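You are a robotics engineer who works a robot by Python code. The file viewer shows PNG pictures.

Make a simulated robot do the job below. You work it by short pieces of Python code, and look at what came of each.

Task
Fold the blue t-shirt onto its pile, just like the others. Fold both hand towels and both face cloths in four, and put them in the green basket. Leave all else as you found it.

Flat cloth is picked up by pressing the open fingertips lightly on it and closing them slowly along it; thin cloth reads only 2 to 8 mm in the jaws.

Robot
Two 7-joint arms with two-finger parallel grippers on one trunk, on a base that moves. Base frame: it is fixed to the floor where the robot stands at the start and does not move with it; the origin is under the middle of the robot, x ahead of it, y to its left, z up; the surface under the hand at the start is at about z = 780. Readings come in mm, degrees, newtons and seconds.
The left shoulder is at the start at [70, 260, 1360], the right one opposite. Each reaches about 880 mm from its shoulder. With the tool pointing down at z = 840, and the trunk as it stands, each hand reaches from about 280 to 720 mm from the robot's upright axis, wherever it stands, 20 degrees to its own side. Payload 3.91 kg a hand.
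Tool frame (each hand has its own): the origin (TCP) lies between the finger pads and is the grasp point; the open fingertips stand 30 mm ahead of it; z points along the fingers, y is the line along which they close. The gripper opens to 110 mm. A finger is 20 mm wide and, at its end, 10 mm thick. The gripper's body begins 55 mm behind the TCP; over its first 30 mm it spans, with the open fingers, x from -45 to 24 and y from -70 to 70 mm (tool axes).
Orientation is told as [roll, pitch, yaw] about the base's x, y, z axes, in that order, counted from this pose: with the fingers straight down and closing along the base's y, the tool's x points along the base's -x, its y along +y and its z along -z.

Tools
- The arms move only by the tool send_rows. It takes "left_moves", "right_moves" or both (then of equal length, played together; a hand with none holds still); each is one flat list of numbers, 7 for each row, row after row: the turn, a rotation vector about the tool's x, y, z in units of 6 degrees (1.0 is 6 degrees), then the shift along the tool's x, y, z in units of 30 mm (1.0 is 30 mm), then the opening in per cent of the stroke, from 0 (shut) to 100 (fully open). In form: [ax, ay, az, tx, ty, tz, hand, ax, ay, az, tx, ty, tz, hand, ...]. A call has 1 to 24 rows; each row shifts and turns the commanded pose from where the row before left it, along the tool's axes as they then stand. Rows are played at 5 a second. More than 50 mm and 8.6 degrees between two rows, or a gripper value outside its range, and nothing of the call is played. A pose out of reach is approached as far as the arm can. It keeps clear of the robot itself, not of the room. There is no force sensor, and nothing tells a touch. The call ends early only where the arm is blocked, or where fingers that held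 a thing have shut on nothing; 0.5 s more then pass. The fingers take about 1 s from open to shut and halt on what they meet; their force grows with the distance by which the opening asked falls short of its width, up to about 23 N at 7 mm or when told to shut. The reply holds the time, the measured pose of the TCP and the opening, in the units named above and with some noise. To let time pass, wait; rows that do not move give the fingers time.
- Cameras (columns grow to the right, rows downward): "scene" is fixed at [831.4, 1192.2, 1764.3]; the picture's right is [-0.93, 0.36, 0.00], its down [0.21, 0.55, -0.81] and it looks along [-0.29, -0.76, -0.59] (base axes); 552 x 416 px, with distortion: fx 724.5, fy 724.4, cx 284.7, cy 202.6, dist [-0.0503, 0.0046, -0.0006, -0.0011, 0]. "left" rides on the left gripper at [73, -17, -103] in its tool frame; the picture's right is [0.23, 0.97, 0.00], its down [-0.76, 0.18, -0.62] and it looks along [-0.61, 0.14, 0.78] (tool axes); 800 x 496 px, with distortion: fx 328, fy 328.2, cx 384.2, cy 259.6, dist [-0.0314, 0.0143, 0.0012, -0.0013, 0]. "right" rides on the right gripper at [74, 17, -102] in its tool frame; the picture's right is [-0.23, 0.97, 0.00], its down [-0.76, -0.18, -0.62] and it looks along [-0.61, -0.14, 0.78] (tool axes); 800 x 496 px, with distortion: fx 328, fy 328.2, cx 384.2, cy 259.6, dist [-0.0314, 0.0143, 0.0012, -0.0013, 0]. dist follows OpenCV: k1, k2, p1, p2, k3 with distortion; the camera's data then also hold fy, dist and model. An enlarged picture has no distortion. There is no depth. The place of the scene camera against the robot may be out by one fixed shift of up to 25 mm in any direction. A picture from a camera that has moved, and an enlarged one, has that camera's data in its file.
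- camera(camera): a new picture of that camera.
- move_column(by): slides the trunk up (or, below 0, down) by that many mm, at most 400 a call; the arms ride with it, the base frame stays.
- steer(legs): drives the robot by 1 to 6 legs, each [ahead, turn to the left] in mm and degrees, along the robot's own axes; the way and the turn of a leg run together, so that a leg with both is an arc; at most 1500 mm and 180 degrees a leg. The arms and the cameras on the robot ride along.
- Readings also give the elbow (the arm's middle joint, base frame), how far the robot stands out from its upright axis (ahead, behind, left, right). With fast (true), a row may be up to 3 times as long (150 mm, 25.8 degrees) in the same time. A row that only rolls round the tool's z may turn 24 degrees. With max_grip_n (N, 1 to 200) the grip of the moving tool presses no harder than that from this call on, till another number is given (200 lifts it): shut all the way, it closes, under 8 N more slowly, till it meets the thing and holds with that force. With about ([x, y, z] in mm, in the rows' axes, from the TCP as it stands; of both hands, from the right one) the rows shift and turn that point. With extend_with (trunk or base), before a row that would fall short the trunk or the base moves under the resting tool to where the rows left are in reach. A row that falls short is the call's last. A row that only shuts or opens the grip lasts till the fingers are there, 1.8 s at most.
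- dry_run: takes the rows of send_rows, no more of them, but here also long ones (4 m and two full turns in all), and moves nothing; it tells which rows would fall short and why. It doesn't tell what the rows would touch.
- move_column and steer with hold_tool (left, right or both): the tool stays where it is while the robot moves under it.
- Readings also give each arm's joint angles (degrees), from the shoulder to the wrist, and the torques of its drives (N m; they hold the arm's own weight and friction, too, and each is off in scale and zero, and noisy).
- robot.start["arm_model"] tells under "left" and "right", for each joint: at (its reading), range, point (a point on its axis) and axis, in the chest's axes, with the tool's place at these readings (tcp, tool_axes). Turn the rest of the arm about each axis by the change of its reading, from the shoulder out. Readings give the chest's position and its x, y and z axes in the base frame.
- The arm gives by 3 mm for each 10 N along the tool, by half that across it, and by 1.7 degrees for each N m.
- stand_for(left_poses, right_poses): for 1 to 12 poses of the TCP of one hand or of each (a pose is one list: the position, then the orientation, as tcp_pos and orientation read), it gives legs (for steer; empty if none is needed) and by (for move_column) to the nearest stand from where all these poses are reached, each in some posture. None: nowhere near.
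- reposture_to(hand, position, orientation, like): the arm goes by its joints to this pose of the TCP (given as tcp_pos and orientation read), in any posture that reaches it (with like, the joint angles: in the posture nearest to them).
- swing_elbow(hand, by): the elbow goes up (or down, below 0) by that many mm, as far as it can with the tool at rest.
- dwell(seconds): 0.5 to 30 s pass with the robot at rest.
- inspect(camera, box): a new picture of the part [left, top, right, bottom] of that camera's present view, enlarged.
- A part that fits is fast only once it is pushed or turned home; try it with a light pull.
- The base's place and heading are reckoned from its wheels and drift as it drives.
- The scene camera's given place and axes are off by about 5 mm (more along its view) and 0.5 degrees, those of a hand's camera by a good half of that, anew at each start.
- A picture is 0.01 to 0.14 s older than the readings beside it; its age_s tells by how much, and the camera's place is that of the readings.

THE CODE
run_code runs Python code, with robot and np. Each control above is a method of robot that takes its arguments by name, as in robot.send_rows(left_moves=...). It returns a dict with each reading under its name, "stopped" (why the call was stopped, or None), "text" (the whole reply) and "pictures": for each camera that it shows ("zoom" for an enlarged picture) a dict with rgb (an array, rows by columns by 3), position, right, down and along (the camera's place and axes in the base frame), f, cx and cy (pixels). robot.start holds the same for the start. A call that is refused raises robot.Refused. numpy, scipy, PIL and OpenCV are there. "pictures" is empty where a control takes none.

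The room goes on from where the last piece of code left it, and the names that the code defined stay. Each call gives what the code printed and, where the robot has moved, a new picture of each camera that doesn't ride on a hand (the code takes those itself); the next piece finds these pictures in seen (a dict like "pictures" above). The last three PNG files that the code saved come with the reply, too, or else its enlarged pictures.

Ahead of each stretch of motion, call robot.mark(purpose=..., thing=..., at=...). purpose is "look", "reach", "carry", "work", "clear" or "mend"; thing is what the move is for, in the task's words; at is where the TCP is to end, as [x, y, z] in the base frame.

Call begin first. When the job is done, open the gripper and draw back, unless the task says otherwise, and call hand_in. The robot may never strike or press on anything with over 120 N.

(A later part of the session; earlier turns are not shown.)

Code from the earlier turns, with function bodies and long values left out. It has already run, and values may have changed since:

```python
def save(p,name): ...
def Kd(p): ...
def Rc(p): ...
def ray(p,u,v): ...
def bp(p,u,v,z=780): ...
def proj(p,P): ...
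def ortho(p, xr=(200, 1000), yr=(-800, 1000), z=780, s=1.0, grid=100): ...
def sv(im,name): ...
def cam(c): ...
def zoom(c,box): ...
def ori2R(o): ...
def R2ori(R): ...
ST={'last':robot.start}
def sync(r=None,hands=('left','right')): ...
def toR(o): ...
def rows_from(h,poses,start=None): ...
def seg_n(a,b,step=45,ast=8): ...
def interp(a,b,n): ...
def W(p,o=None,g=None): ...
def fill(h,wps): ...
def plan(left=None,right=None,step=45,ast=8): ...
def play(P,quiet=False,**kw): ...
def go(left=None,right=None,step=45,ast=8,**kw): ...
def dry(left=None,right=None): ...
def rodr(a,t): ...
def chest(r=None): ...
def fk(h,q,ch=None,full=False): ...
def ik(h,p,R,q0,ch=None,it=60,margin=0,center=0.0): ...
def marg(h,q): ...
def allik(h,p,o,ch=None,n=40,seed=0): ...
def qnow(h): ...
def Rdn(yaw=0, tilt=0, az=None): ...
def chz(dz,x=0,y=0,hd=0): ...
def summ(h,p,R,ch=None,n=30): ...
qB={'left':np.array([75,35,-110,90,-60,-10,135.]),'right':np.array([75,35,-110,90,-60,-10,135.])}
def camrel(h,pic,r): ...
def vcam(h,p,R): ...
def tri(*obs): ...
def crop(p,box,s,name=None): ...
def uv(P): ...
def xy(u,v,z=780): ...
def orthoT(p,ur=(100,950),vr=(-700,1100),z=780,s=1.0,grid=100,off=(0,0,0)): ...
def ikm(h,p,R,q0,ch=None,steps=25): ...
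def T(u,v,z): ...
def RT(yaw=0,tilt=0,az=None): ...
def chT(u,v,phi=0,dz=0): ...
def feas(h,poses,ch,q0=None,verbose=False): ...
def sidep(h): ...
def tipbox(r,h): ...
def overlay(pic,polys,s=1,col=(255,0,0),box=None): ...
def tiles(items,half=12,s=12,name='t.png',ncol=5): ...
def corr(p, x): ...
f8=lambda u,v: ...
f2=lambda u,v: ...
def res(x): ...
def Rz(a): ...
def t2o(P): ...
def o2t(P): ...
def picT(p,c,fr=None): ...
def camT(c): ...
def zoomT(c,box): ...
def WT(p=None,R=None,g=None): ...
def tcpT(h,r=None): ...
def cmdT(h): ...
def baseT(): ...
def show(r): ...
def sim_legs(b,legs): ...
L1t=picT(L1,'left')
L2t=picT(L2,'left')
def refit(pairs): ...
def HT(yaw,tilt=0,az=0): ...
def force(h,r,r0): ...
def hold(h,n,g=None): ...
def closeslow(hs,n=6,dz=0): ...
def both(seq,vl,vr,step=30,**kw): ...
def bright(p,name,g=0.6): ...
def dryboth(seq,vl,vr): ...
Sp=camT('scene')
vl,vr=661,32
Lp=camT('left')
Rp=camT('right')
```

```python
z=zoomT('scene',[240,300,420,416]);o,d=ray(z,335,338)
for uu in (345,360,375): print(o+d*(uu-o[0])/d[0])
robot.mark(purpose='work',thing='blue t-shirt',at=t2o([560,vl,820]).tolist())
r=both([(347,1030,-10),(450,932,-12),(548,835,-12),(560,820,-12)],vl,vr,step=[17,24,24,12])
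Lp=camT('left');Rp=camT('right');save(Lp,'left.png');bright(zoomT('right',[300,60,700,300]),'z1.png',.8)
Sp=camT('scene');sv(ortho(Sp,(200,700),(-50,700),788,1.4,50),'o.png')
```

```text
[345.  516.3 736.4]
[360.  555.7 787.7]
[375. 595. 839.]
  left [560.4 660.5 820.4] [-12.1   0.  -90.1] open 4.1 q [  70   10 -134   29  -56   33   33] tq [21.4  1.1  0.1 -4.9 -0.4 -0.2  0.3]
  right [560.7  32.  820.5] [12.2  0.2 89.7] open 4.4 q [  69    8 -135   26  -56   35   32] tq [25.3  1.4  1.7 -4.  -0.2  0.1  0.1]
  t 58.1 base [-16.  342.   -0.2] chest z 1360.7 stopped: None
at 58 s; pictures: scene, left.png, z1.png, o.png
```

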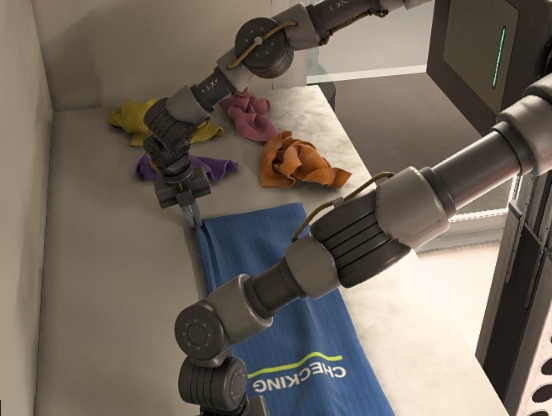

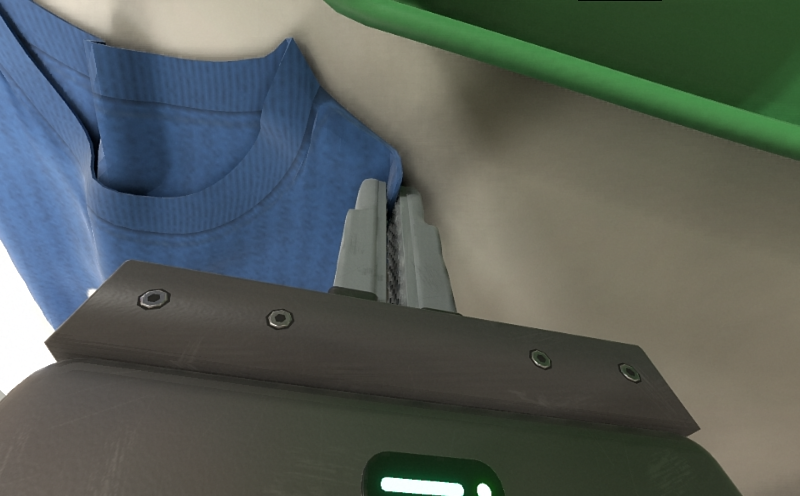

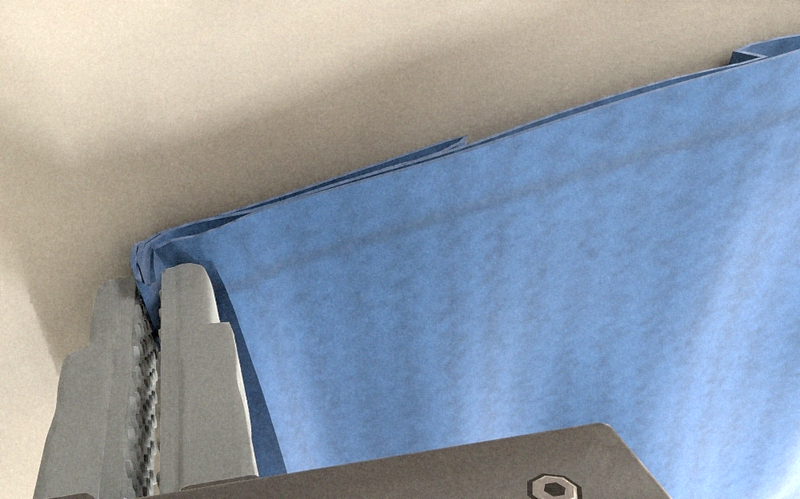

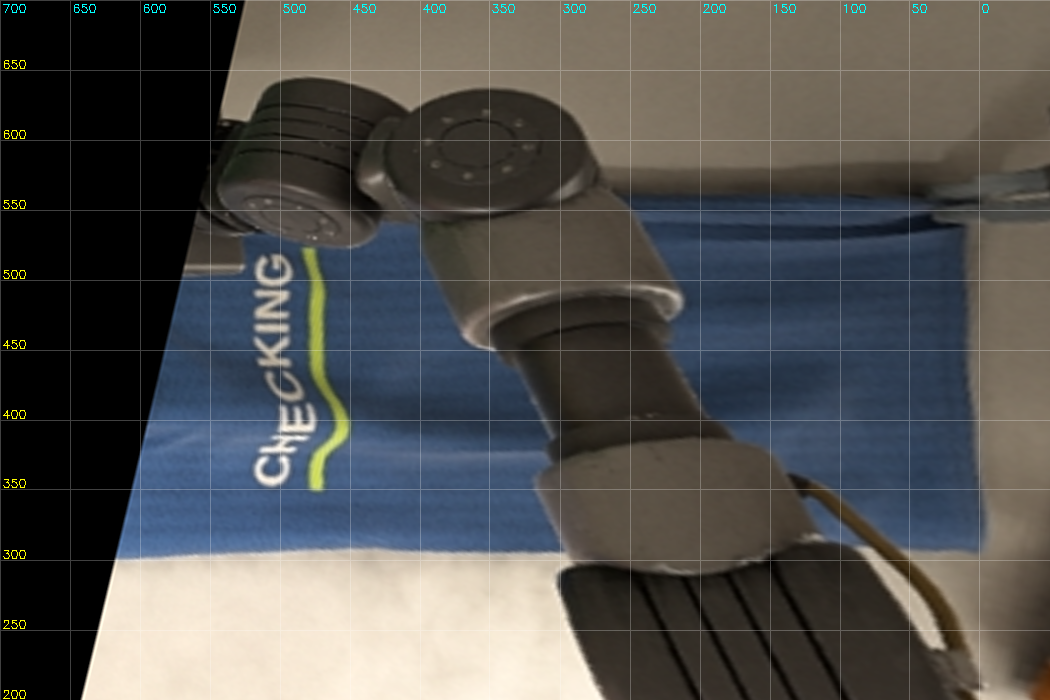

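```python
robot.mark(purpose='work',thing='blue t-shirt',at=t2o([578,vl,821]).tolist())
r=both([(578,821,-6)],vl,vr,step=7)
Lp=camT('left');Rp=camT('right');save(Lp,'left.png');bright(zoomT('right',[300,40,780,330]),'z1.png',.8)
Sp=camT('scene');sv(ortho(Sp,(200,700),(-50,700),788,1.4,50),'o.png')
```

```text
left [578.9 660.6 821.3] [ -6.1   0.  -90.1] open 4.1 q [  70   13 -127   34  -54   23   33] tq [21.5  2.7  0.9 -3.9 -0.2 -0.3  0.2]
  right [578.5  31.3 821.8] [ 6.2  0.2 90. ] open 4.4 q [  70   12 -127   33  -55   23   32] tq [24.3  0.8  2.1 -4.   0.1 -0.  -0. ]
  t 59.2 base [-16.  342.   -0.2] chest z 1360.7 stopped: None
at 59 s; pictures: scene, left.png, z1.png, o.png
```

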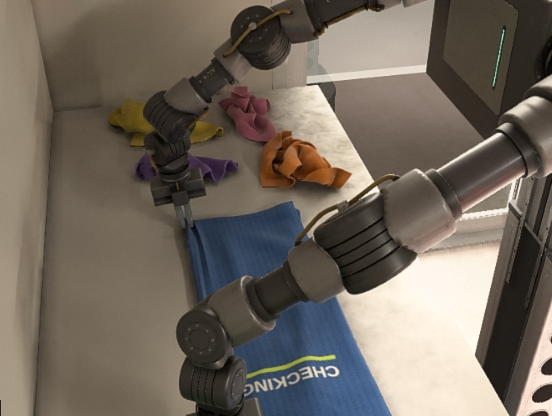

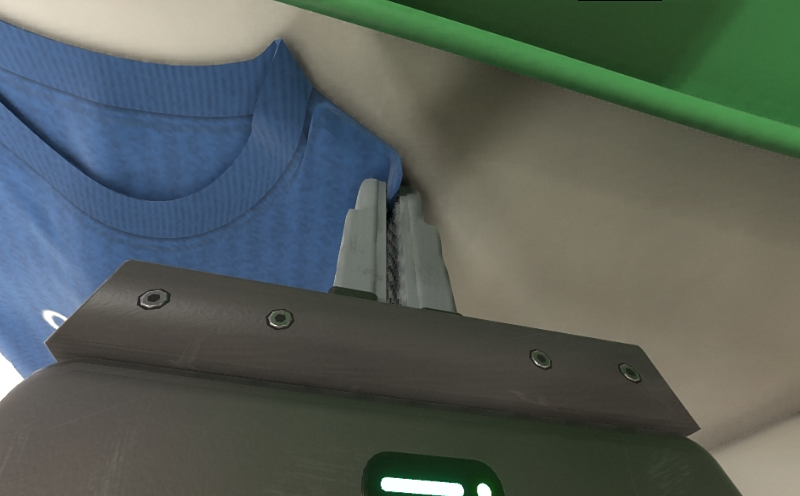

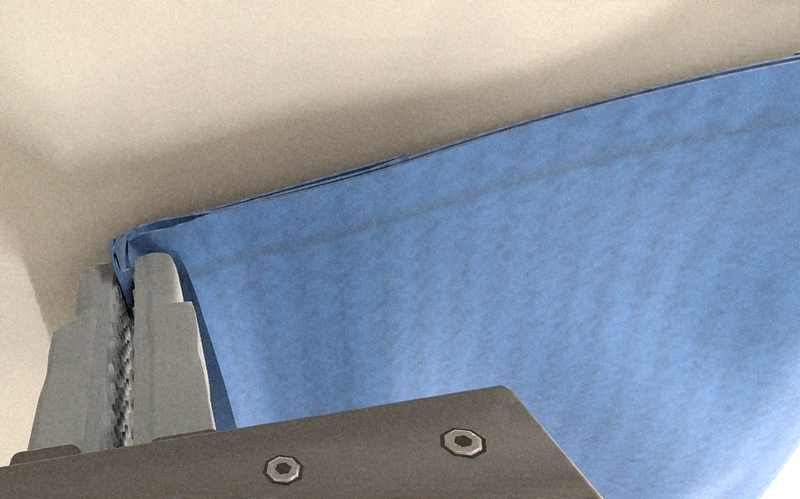

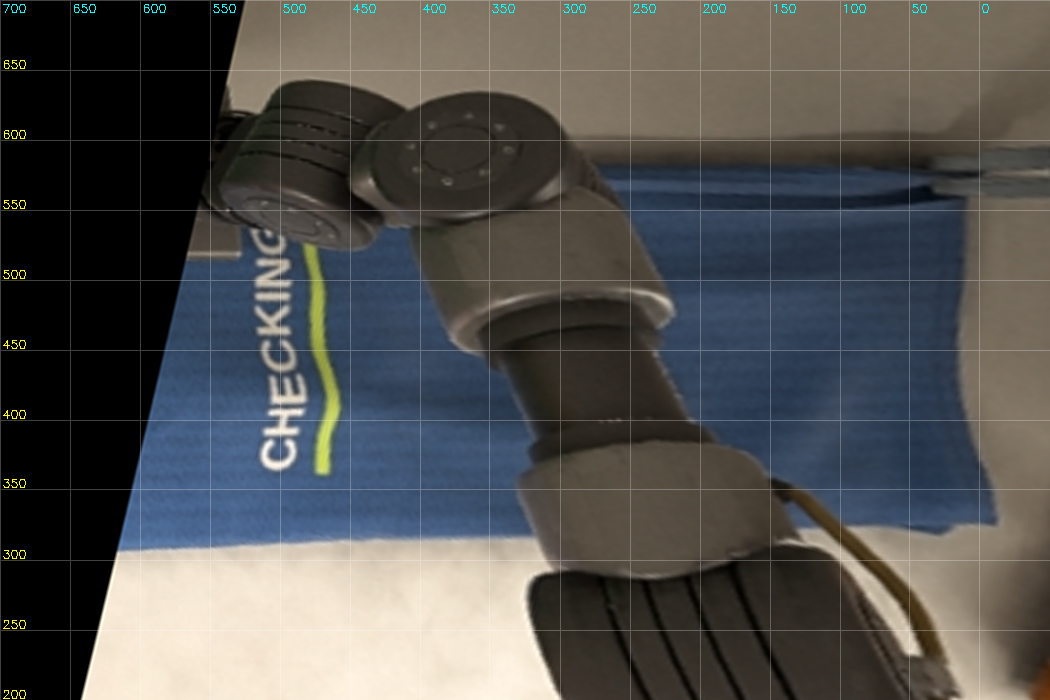

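```python
robot.mark(purpose='clear',thing='blue t-shirt',at=t2o([560,vl,930]).tolist())
r=both([(579,823,-6,20),(581,845,-4,28),(575,880,0,35),(540,945,0,45)],vl,vr,step=[10,12,20,35])
Lp=camT('left');Rp=camT('right');Sp=camT('scene');save(Lp,'left.png');save(Rp,'right.png')
sv(np.hstack([ortho(Lp,(200,700),(450,780),788,1.1,50),ortho(Rp,(200,700),(-50,220),788,1.1,50),ortho(Sp,(200,700),(-50,700),788,1.1,50)]),'o.png')
def chW(u,v,phi=0,dz=0): return (np.array([u,v,1360.+dz]),Rz(phi))
def tip2tcp(tip,R): return np.array(tip,float)-30*R[:,2]
def feasT(h,poses,ch,q0=None,verbose=False):
    q=qB[h].copy() if q0 is None else np.array(q0,float);out=[]
    for p,R in poses:
        best=None
        for s in (q,qB[h],np.array([50,45,-110,100,20,-50,10.]),np.array([60,10,-40,40,-40,-50,40.])):
            q2,e=ikm(h,np.array(p,float),R,s,ch,steps=15)
            if best is None or e<best[1]: best=(q2,e)
            if e<1:break
        q2,e=best
        if e<1:q=q2
        out.append(round(marg(h,q2)) if e<1 else -round(e))
        if verbose: print('   ',h,np.array(p),q2,round(e,1),fk(h,q2,ch,True)[2][3])
    return out
def pilep(h):
    v=1047 if h=='left' else 805;y=-90 if h=='left' else 90
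    return [(tip2tcp([u,v,z],HT(y,t)),HT(y,t)) for u,z,t in ((500,1180,45),(330,1000,40),(150,825,35))]
for b in [(-200,926,0,0),(-200,926,0,70),(-160,926,0,70),(-150,700,30,0),(-100,650,40,0),(-100,600,45,0),(-60,580,50,0),(-60,580,50,-60),(-120,750,30,0)]:
    ch=chW(*b);print(b,feasT('left',pilep('left'),ch),feasT('right',pilep('right'),ch))
```

```text
left [539.4 659.8 944.8] [ -0.2   0.1 -90.2] open 49.3 q [  85   34 -115   82  -63    0   49] tq [19.7  2.   4.  -1.2 -0.2 -0.3  0.2]
  right [540.2  32.2 945.2] [ 0.1  0.1 90. ] open 49.3 q [  85   34 -113   82  -64   -1   48] tq [22.8 -0.3  7.4 -1.   0.1  0.1 -0.1]
  t 62.2 base [-16.  342.   -0.2] chest z 1360.7 stopped: None
(-200, 926, 0, 0) [26, 16, 24] [26, 16, 25]
(-200, 926, 0, 70) [27, 18, 17] [27, 18, 17]
(-160, 926, 0, 70) [24, 11, 21] [24, 11, 21]
(-150, 700, 30, 0) [31, 38, 32] [13, 1, 2]
(-100, 650, 40, 0) [28, 41, 35] [9, -25, -45]
(-100, 600, 45, 0) [22, 45, 44] [8, -17, -28]
(-60, 580, 50, 0) [22, 45, 45] [8, -34, -47]
(-60, 580, 50, -60) [21, 42, 36] [9, -34, -60]
(-120, 750, 30, 0) [30, 30, 27] [11, -21, -18]
at 62 s; pictures: scene, left.png, right.png, o.png
```

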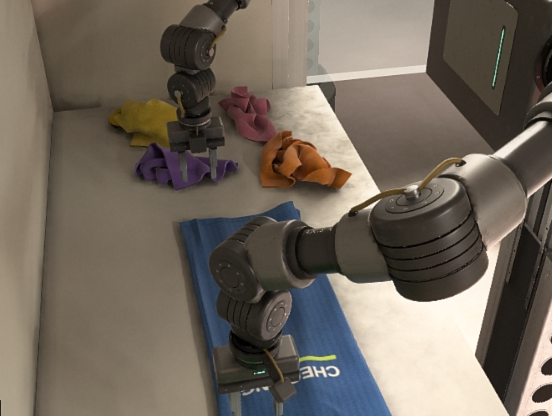

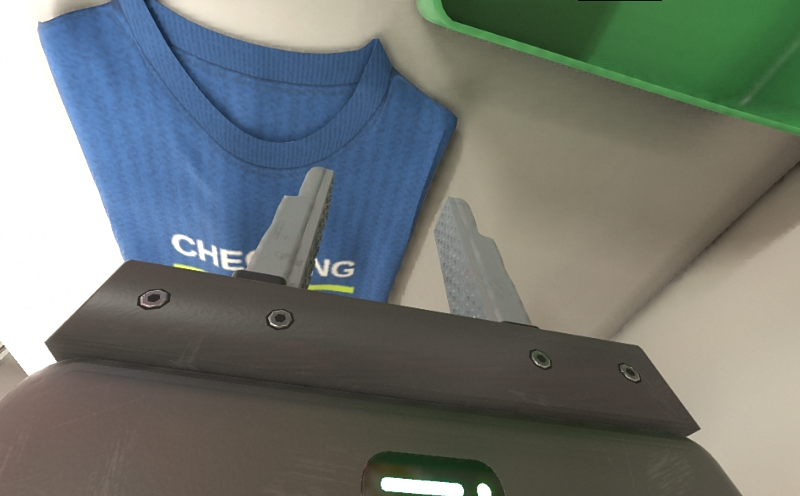

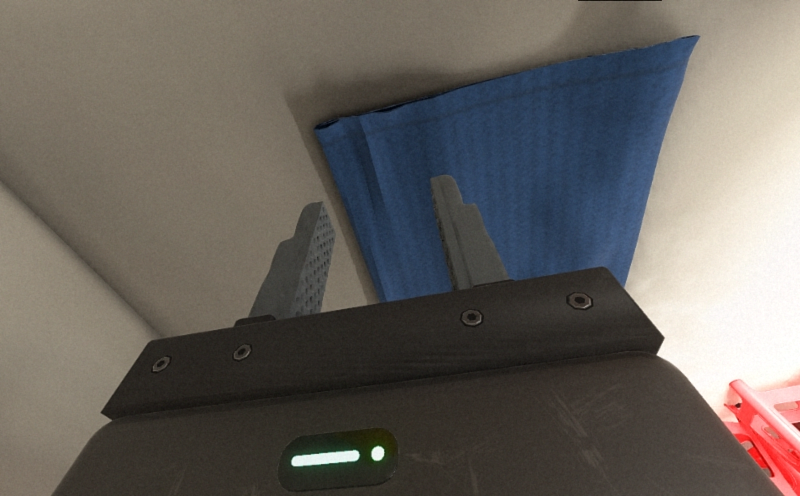

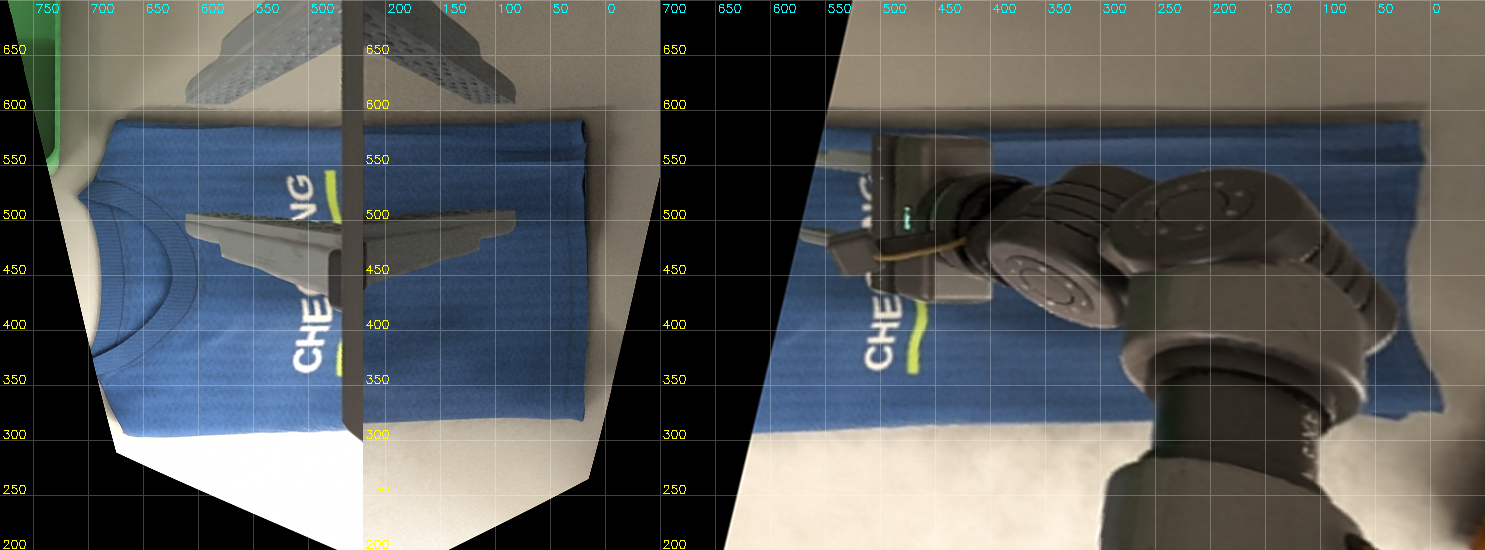

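```python
for b in [(-16,342,0,0),(-16,342,0,70),(-66,342,0,70)]:
    ch=chW(*b);print(b)
    for yl in (0,-180):
        print('  L',yl,feasT('left',[([331,350,z],HT(yl)) for z in (810,900,1000,1080,1160)],ch,q0=[75,35,-110,90,-60,-10,135+yl]))
    print('  R',feasT('right',[([567,350,z],HT(180)) for z in (810,900,1000,1080,1160)],ch,q0=[75,35,-110,90,-60,-10,-30]))
ch=chW(-16,342,0,0)
feasT('left',[([331,350,z],HT(0)) for z in (810,1000)],ch,verbose=True);feasT('left',[([331,350,z],HT(-180)) for z in (810,1000)],ch,q0=qnow('left'),verbose=True);feasT('right',[([567,350,z],HT(180)) for z in (810,1000)],ch,q0=qnow('right'),verbose=True)
```

```text
(-16, 342, 0, 0)
  L 0 [2, 0, -59, -90, -98]
  L -180 [20, 18, 16, 17, 19]
  R [6, 9, 12, 13, 13]
(-16, 342, 0, 70)
  L 0 [17, 13, -26, -64, -91]
  L -180 [22, 19, 17, 16, 17]
  R [-114, -4, 9, 12, 13]
(-66, 342, 0, 70)
  L 0 [20, 5, -21, -50, -65]
  L -180 [21, 20, 19, 19, 20]
  R [-119, -25, -5, 3, 6]
    left [331 350 810] [ 50.    1.8 -94.6  83.9 -78.9 -39.  169.8] 0.1 [ 342.7  583.5 1114.5]
    left [ 331  350 1000] [  -6.1  -23.   -16.8  122.2  -39.1 -115.    47.7] 59.1 [  46.5  446.3 1014.1]
    left [331 350 810] [  63.6   -3.  -117.7   87.5  -62.7  -25.3    0.8] 0.0 [ 384.5  555.4 1179.6]
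    left [ 331  350 1000] [  95.1   -6.7 -117.9  116.   -61.9   -7.4   29.6] 0.0 [ 426.2  531.4 1379. ]
    right [567 350 810] [  45.2  -16.8  -24.8   24.3  -19.9  -70.6 -132.2] 0.2 [ 328.3  203.9 1127.8]
    right [ 567  350 1000] [  39.4  -18.3  -21.1   69.     0.3 -111.8 -152.6] 0.0 [ 302.1  211.5 1103.7]
at 62 s; pictures: none, as the robot has not moved
```

```python
uL,uR,vm=331,567,350
def pair(c,ang,z,tilt=0,half=(uR-uL)/2+1):
    # ridge centre c, turned by ang from lying along u; returns waypoints by fingertip position
    d=Rz(ang)@np.array([1.,0,0]);az=90+ang
    RL=Rdn(-180+ang,tilt,az);RR=Rdn(180+ang,tilt,az);c=np.array([c[0],c[1],z],float)
    return WT(tip2tcp(c-half*d,RL),RL),WT(tip2tcp(c+half*d,RR),RR)
pre_l=[WT([420,470,930],HT(-140)),WT([uL,vm,860],HT(-180)),WT([uL,vm,810],HT(-180))]
pre_r=[WT([560,230,930],HT(140)),WT([uR,vm,860],HT(180)),WT([uR,vm,810],HT(180))]
cu=(uL+uR)/2
lift=[pair((cu,vm),0,900),pair((cu,vm),0,1060),pair((cu+15,vm),-20,1140,10),pair((cu+40,vm-4),-55,1175,28),pair((cu+70,342),-90,1180,45)]
dry(pre_l+[a for a,b in lift],pre_r+[b for a,b in lift])
```

```text
right hand would fall short: row 3 (row 3: the arm would meet the robot's body; short by 30.0 mm and 0.0 degrees; another posture of the arm reaches the last pose; with extend_with the robot looks for a place from which the rows are in reach)
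at 62 s; pictures: scene
```

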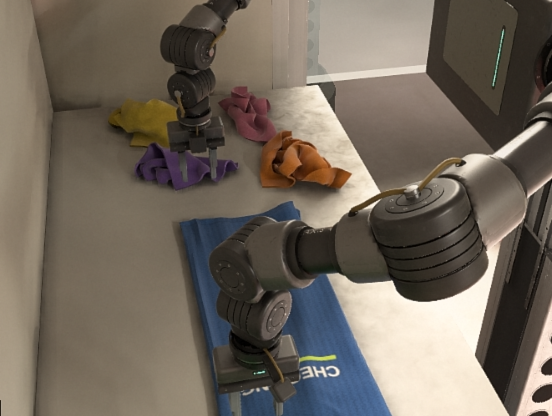

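```python
robot.mark(purpose='reach',thing='blue t-shirt',at=t2o([uL,vm,812]).tolist())
r=go([WT([420,480,940],HT(-140),50),WT([uL,vm,915],HT(-180))],[WT([560,220,940],HT(140),50),WT([uR,vm,915],HT(180))],step=42)
Lp=camT('left');Rp=camT('right');Sp=camT('scene');save(Lp,'left.png');save(Rp,'right.png')
sv(np.hstack([ortho(Lp,(200,700),(0,750),790,1.,50),ortho(Rp,(200,700),(0,750),790,1.,50)]),'o.png')
```

```text
left [330.8 349.2 915. ] [  -0.1    0.2 -180. ] open 55.4 q [  80   -6 -119  105  -66  -17   20] tq [16.5 -1.2  4.   0.6 -0.  -0.2  0.2]
  right [567.1 349.8 914.9] [   0.1    0.1 -179.9] open 55.1 q [  81  -14 -126   44  -59   17  -24] tq [24.6 -1.9  4.8 -2.4  0.3  0.   0. ]
  t 65.5 base [-16.  342.   -0.2] chest z 1360.5 stopped: None
at 65 s; pictures: scene, left.png, right.png, o.png
```

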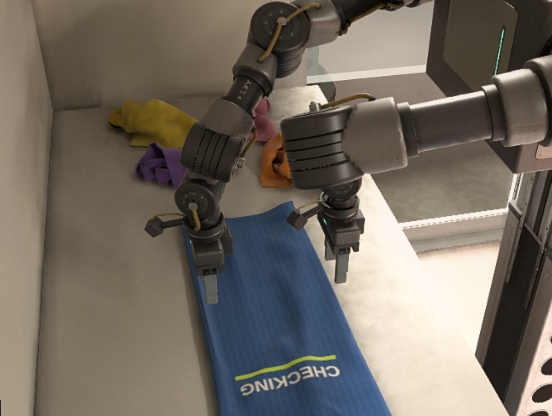

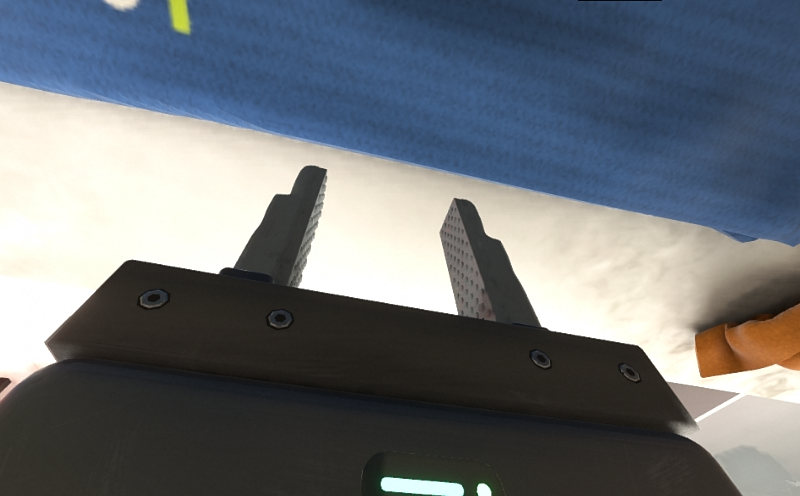

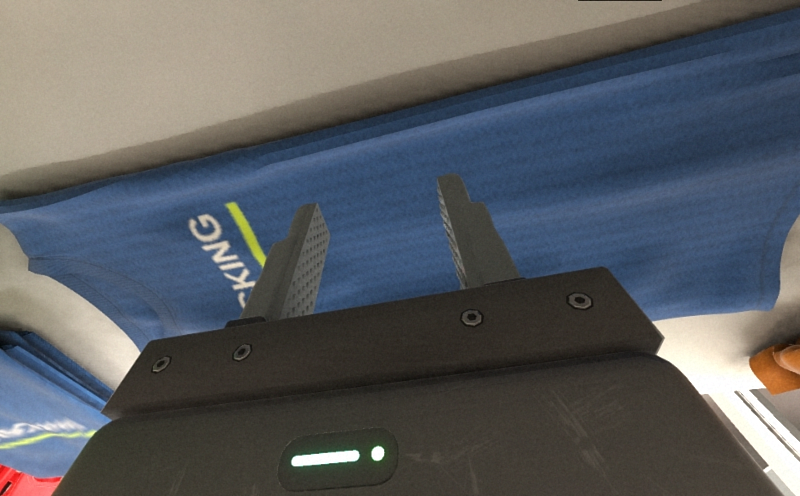

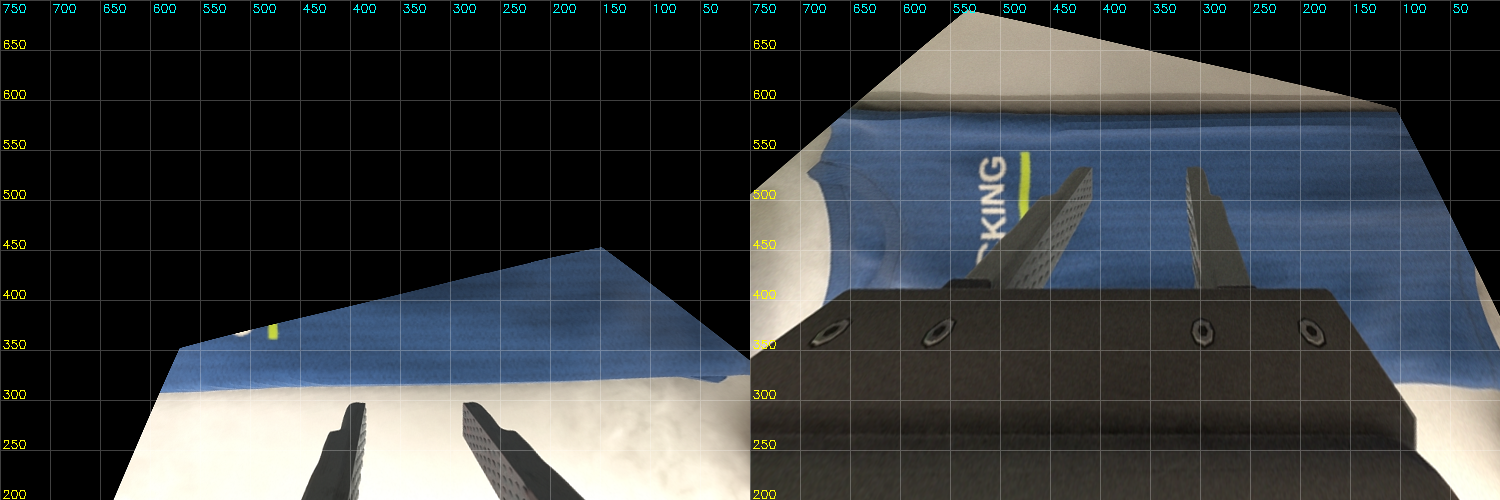

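```python
def column(by,**kw):
    r=robot.move_column(by=by,**kw);ST['last']=r;sync(r);return r
ra=column(-70);show(ra)
uL=332
rb=go([WT([uL,vm,822],HT(-180)),WT([uL,vm,811])],[WT([uR,vm,822],HT(180)),WT([uR,vm,811])],step=[15,6])
for h in ('left','right'): print(force(h,rb,ra))
save(camT('left'),'left.png');save(camT('right'),'right.png')
```

```text
left [330.3 349.3 846.4] [  -0.1    0.2 -179.9] open 55.4 q [  80   -6 -118  105  -66  -17   20] tq [16.4 -2.2  3.5 -0.1 -0.  -0.3  0.2]
  right [566.6 349.7 846.5] [   0.1    0.1 -180. ] open 55.1 q [  81  -14 -125   44  -60   16  -25] tq [24.1 -1.8  4.  -3.7  0.2  0.2 -0. ]
  t 67.0 base [-15.9 342.   -0.2] chest z 1290.9 stopped: None
  left [332.  350.1 813.9] [  0.1   0.  179.6] open 55.1 q [  76   -5 -121  100  -63  -18   15] tq [13.7 -2.   2.   0.5  0.4 -0.1  0.2]
  right [566.9 350.8 814.4] [  -0.1   -0.1 -180. ] open 55.1 q [  76  -18 -130   34  -57   20  -28] tq [19.1 -1.4  3.  -2.8  0.2  0.1  0. ]
  t 68.4 base [-16.  342.   -0.2] chest z 1291.1 stopped: None
  err left [0.1 0.1 2.9]
  err right [-0.   0.8  3.4]
[-2.1  0.8 -6. ]
[ 0.2  0.  -9.7]
at 68 s; pictures: scene, left.png, right.png
```

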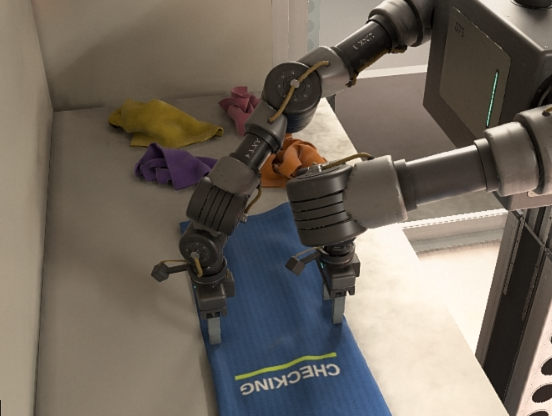

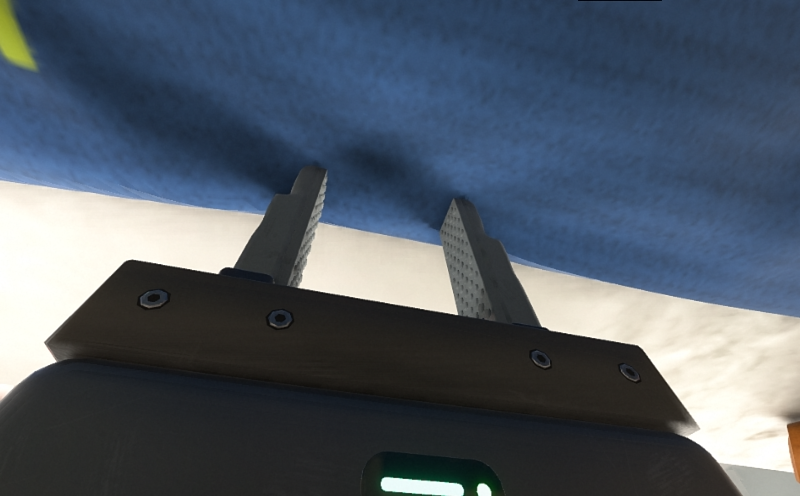

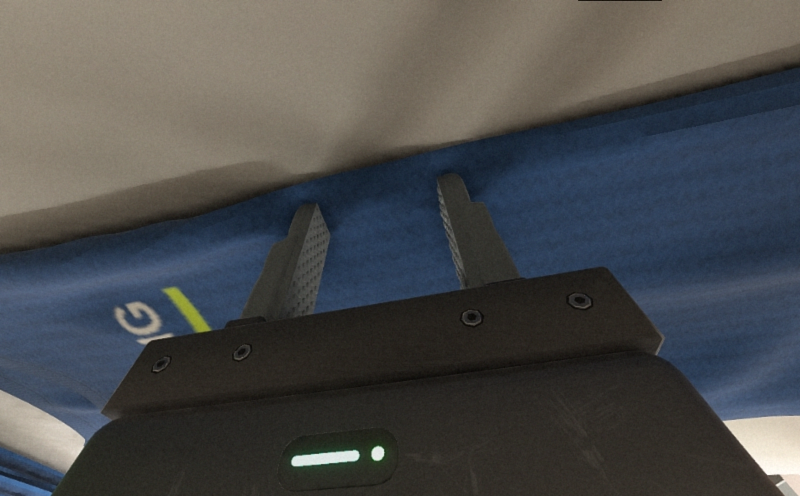

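```python
robot.mark(purpose='work',thing='blue t-shirt',at=t2o([uL,vm,812]).tolist())
r=closeslow(('left','right'),6,dz=1)
save(camT('left'),'left.png');bright(zoomT('right',[250,100,500,260]),'z1.png',.8)
```

```text
left [331.7 349.3 814.2] [  0.2  -0.2 179.9] open 7.1 q [  76   -5 -120  100  -63  -18   15] tq [14.5 -0.9  2.2  0.1 -0.2 -0.2  0.2]
  right [567.4 350.5 814.7] [  -0.3   -0.3 -179.9] open 7.8 q [  76  -18 -130   34  -57   20  -28] tq [20.6 -2.2  3.  -3.1  0.1 -0.1  0. ]
  t 71.4 base [-16.  342.   -0.2] chest z 1291.0 stopped: None
  err right [0.5 0.4 2.7]
at 71 s; pictures: scene, left.png, z1.png
```

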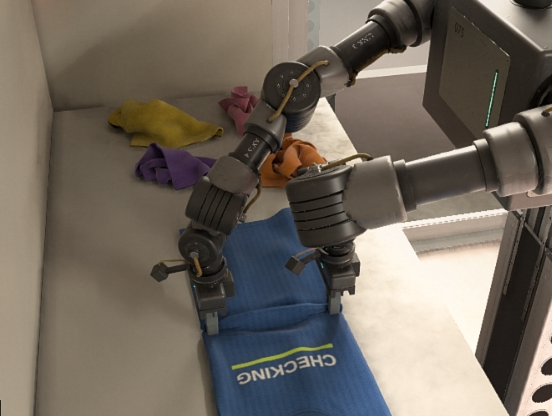

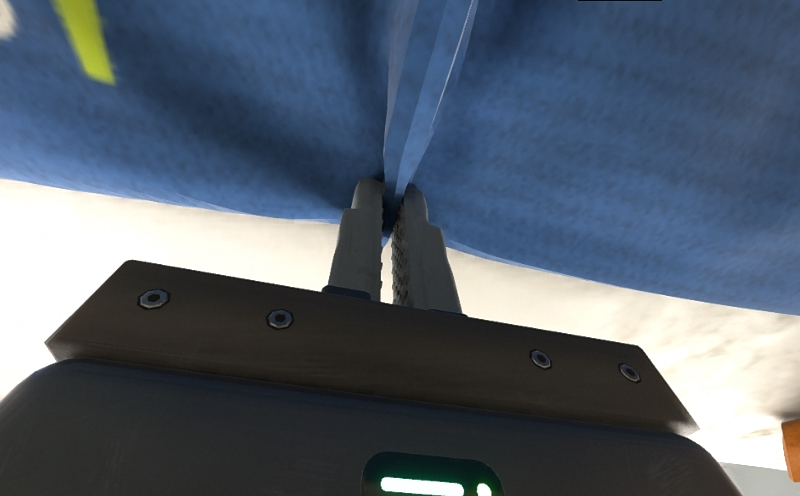

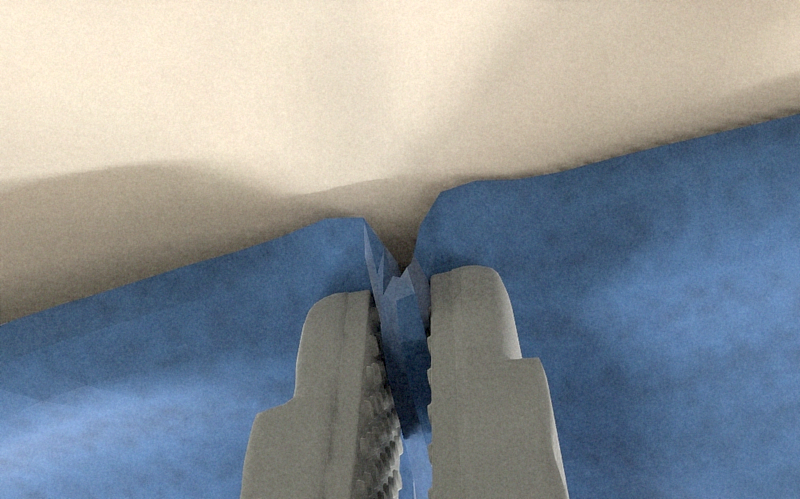

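```python
robot.mark(purpose='work',thing='blue t-shirt',at=t2o([uL,vm,1170]).tolist())
r=column(138)
cu=(uL+uR)/2
lift=[pair((cu,vm),0,1145)]
dry([a for a,b in lift],[b for a,b in lift])
r=go([a for a,b in lift],[b for a,b in lift],step=24)
Lp=camT('left');Rp=camT('right');save(Lp,'left.png');save(Rp,'right.png');bright(zoomT('scene',[120,150,420,400]),'z1.png',.8)
```

```text
every row is in reach
  left [ 329.1  350.2 1175. ] [   0.3    0.2 -180. ] open 7.1 q [ 105   -3 -103  124  -70    4   36] tq [16.   2.7  4.  -2.3 -0.  -0.2  0.2]
  right [ 567.7  349.8 1175.8] [   0.     0.4 -179.9] open 7.5 q [ 103   -8 -115   65  -70   22  -17] tq [24.6  1.4  6.1 -3.4  0.3  0.1  0. ]
  t 77.0 base [-16.  342.   -0.2] chest z 1428.1 stopped: None
at 79 s; pictures: scene, left.png, right.png, z1.png
```

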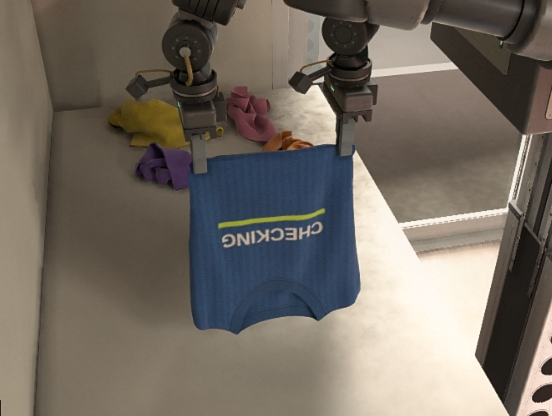

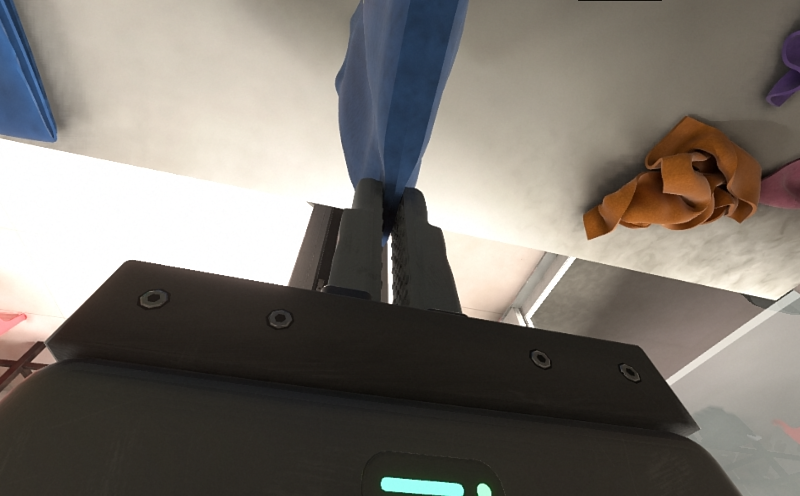

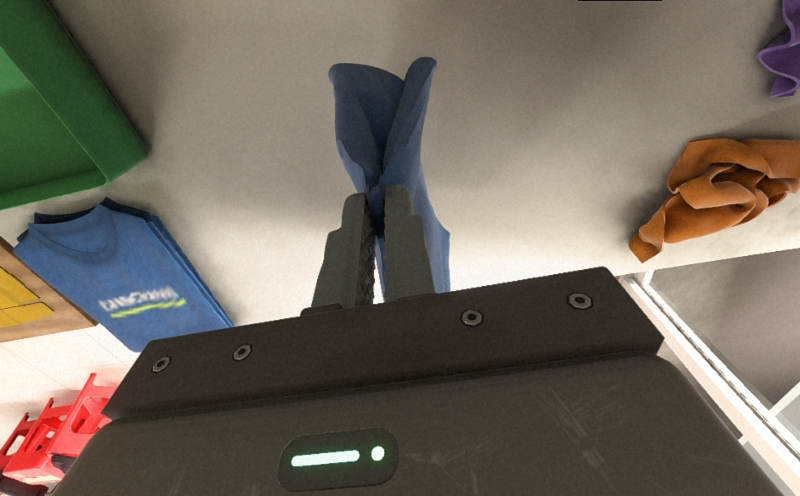

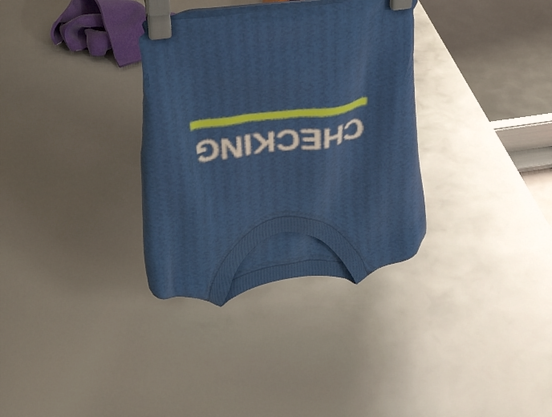

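```python
Sp=camT('scene');KEEP={'Lhi':Lp,'Rhi':Rp,'Shi':Sp}
print('far shoulder',tri((Rp,331,69),(Sp,196,327)))
for px in [(433,60),(449,232)]: print(bp(Rp,*px,835))
bright(zoomT('right',[280,40,520,300]),'z1.png',.8)
sv(np.hstack([ortho(Lp,(-1200,400),(-200,2000),0,.35,200),ortho(L2t,(-1200,400),(-200,2000),0,.35,200)]),'o.png')
rot=[pair((cu+15,vm),-20,1165,8),pair((cu+40,vm-4),-55,1182,26),pair((cu+60,342),-90,1188,42)]
dry([a for a,b in rot],[b for a,b in rot])
```

```text
far shoulder (array([598. , 401.5, 849.3]), [0.3, 0.3])
[578.4 283.7 835. ]
[331.  291.5 835. ]
every row is in reach
at 79 s; pictures: scene, z1.png, o.png
```

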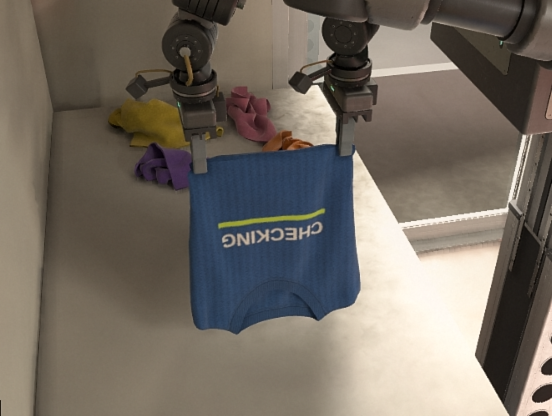

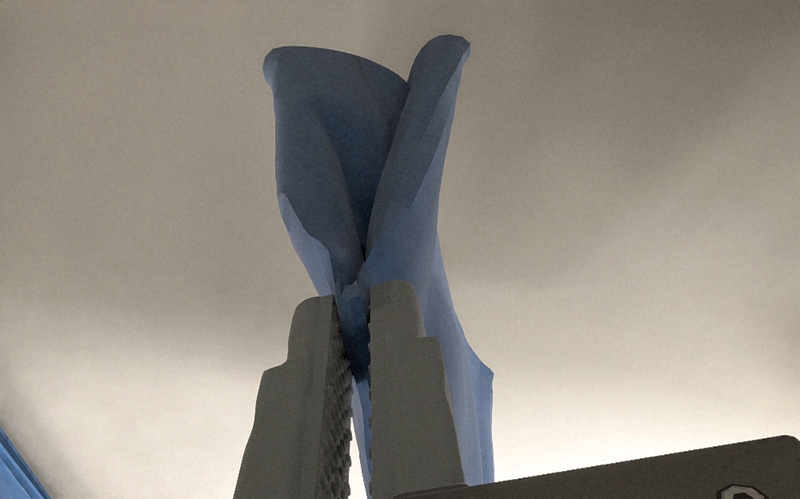

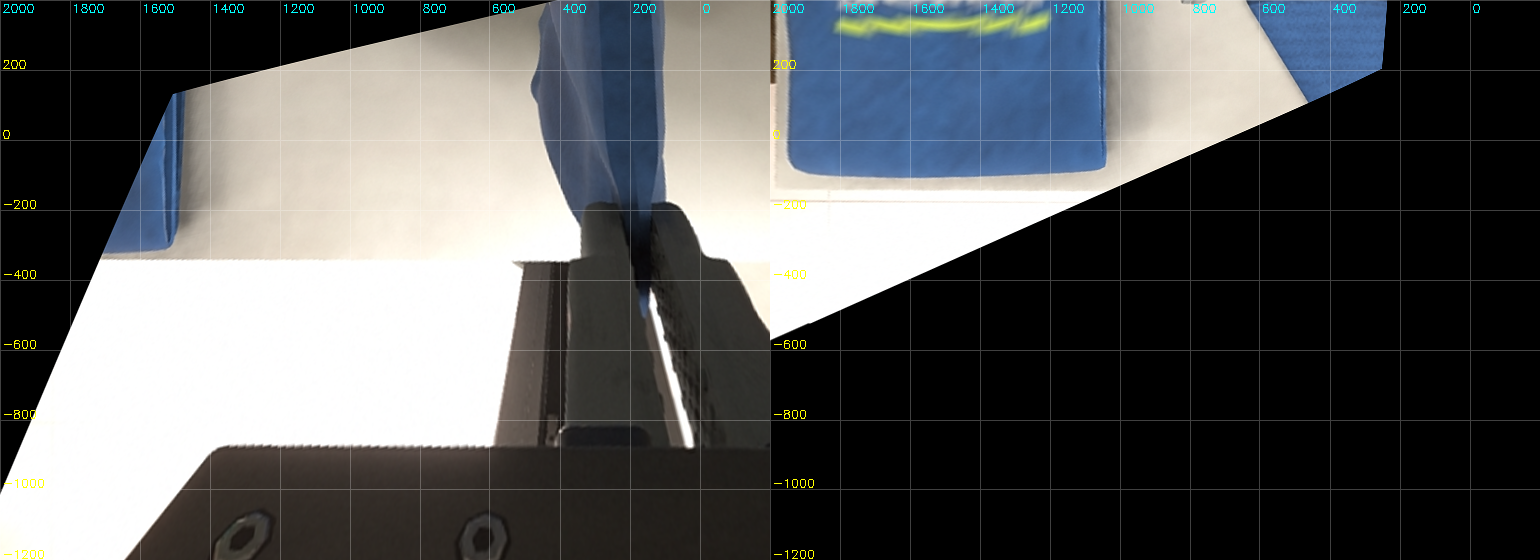

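```python
robot.mark(purpose='carry',thing='blue t-shirt',at=t2o([300,1044,1210]).tolist())
r=go([a for a,b in rot],[b for a,b in rot],step=30,ast=6)
legs=[[-273,-89.8],[-410,0],[0,90]];print(sim_legs(baseT(),legs))
r=robot.steer(legs=legs);ST['last']=r;sync(r);show(r)
Lp=camT('left');Rp=camT('right');save(Lp,'left.png');save(Rp,'right.png')
```

```text
left [ 488.1  460.3 1210.3] [-42.4  -0.2  89.7] open 6.8 q [ 117    2 -127  131  -71  -36  -52] tq [17.9  2.6  2.3 -2.1 -1.2 -0.7  0.2]
  right [ 487.8  223.1 1211.5] [-42.2   0.1  89.9] open 7.1 q [ 115    4 -124  132  -74  -36  127] tq [19.6  1.8  5.5 -1.8 -0.8 -0.4  0.1]
  t 82.8 base [-16.  342.   -0.2] chest z 1428.5 stopped: None
[-190.  926.    0.]
  left [ 305.3 1062.4 1211. ] [-42.3  -0.2  94.2] open 6.8 q [ 117    1 -127  131  -71  -36  -51] tq [17.5  3.9  2.4 -2.2 -1.  -0.7  0.3]
  right [ 321.5  826.  1210.7] [-42.1   0.   94.2] open 6.5 q [ 115    5 -124  132  -74  -36  126] tq [19.2  0.9  5.4 -1.2 -0.8 -0.4 -0. ]
  t 94.1 base [-190.1  915.1    3.9] chest z 1428.5 stopped: None
at 95 s; pictures: scene, left.png, right.png
```

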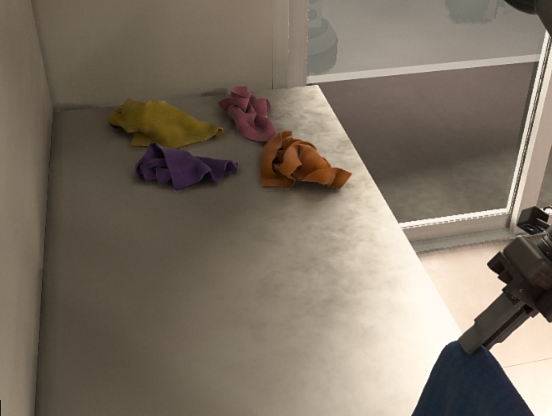

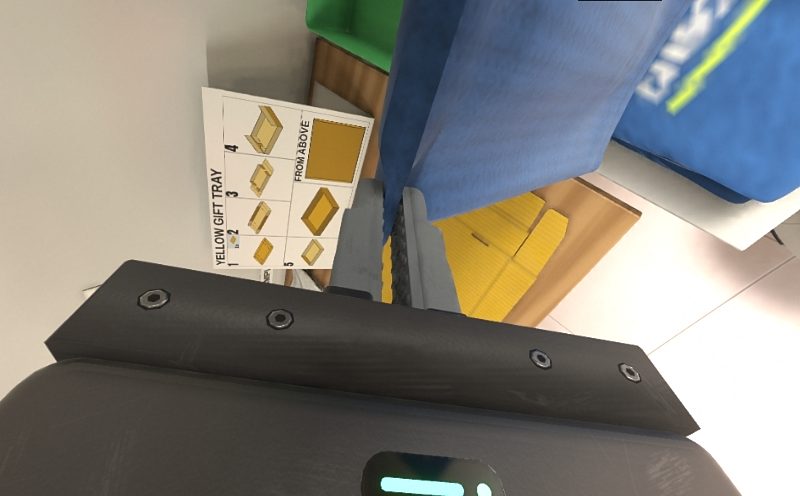

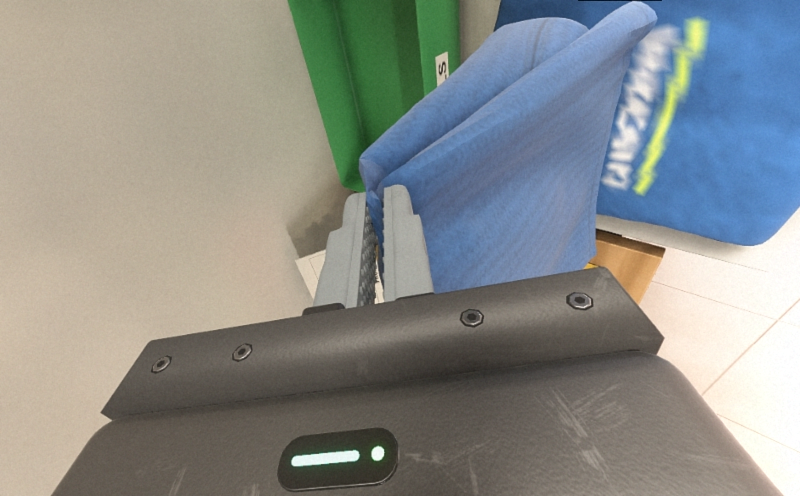

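```python
tiles([('tab',L2t,(549,108)),('lnR',L2t,(366,174)),('lnL',L2t,(484,196)),('wood',L2t,(526,173)),('wood',L1t,(639,13)),
('tab',Lp,(742,251)),('lnR',Rp,(702,20)),('lnL',Rp,(637,192)),('wood',Lp,(642,213)),('wood',Rp,(665,249))])
sv(np.hstack([ortho(Lp,(50,650),(700,1200),812,1.,50),ortho(Rp,(50,650),(700,1200),812,1.,50),ortho(L2t,(50,650),(700,1200),812,1.,50)]),'o.png')
```

```text
at 95 s; pictures: t.png, o.png
```

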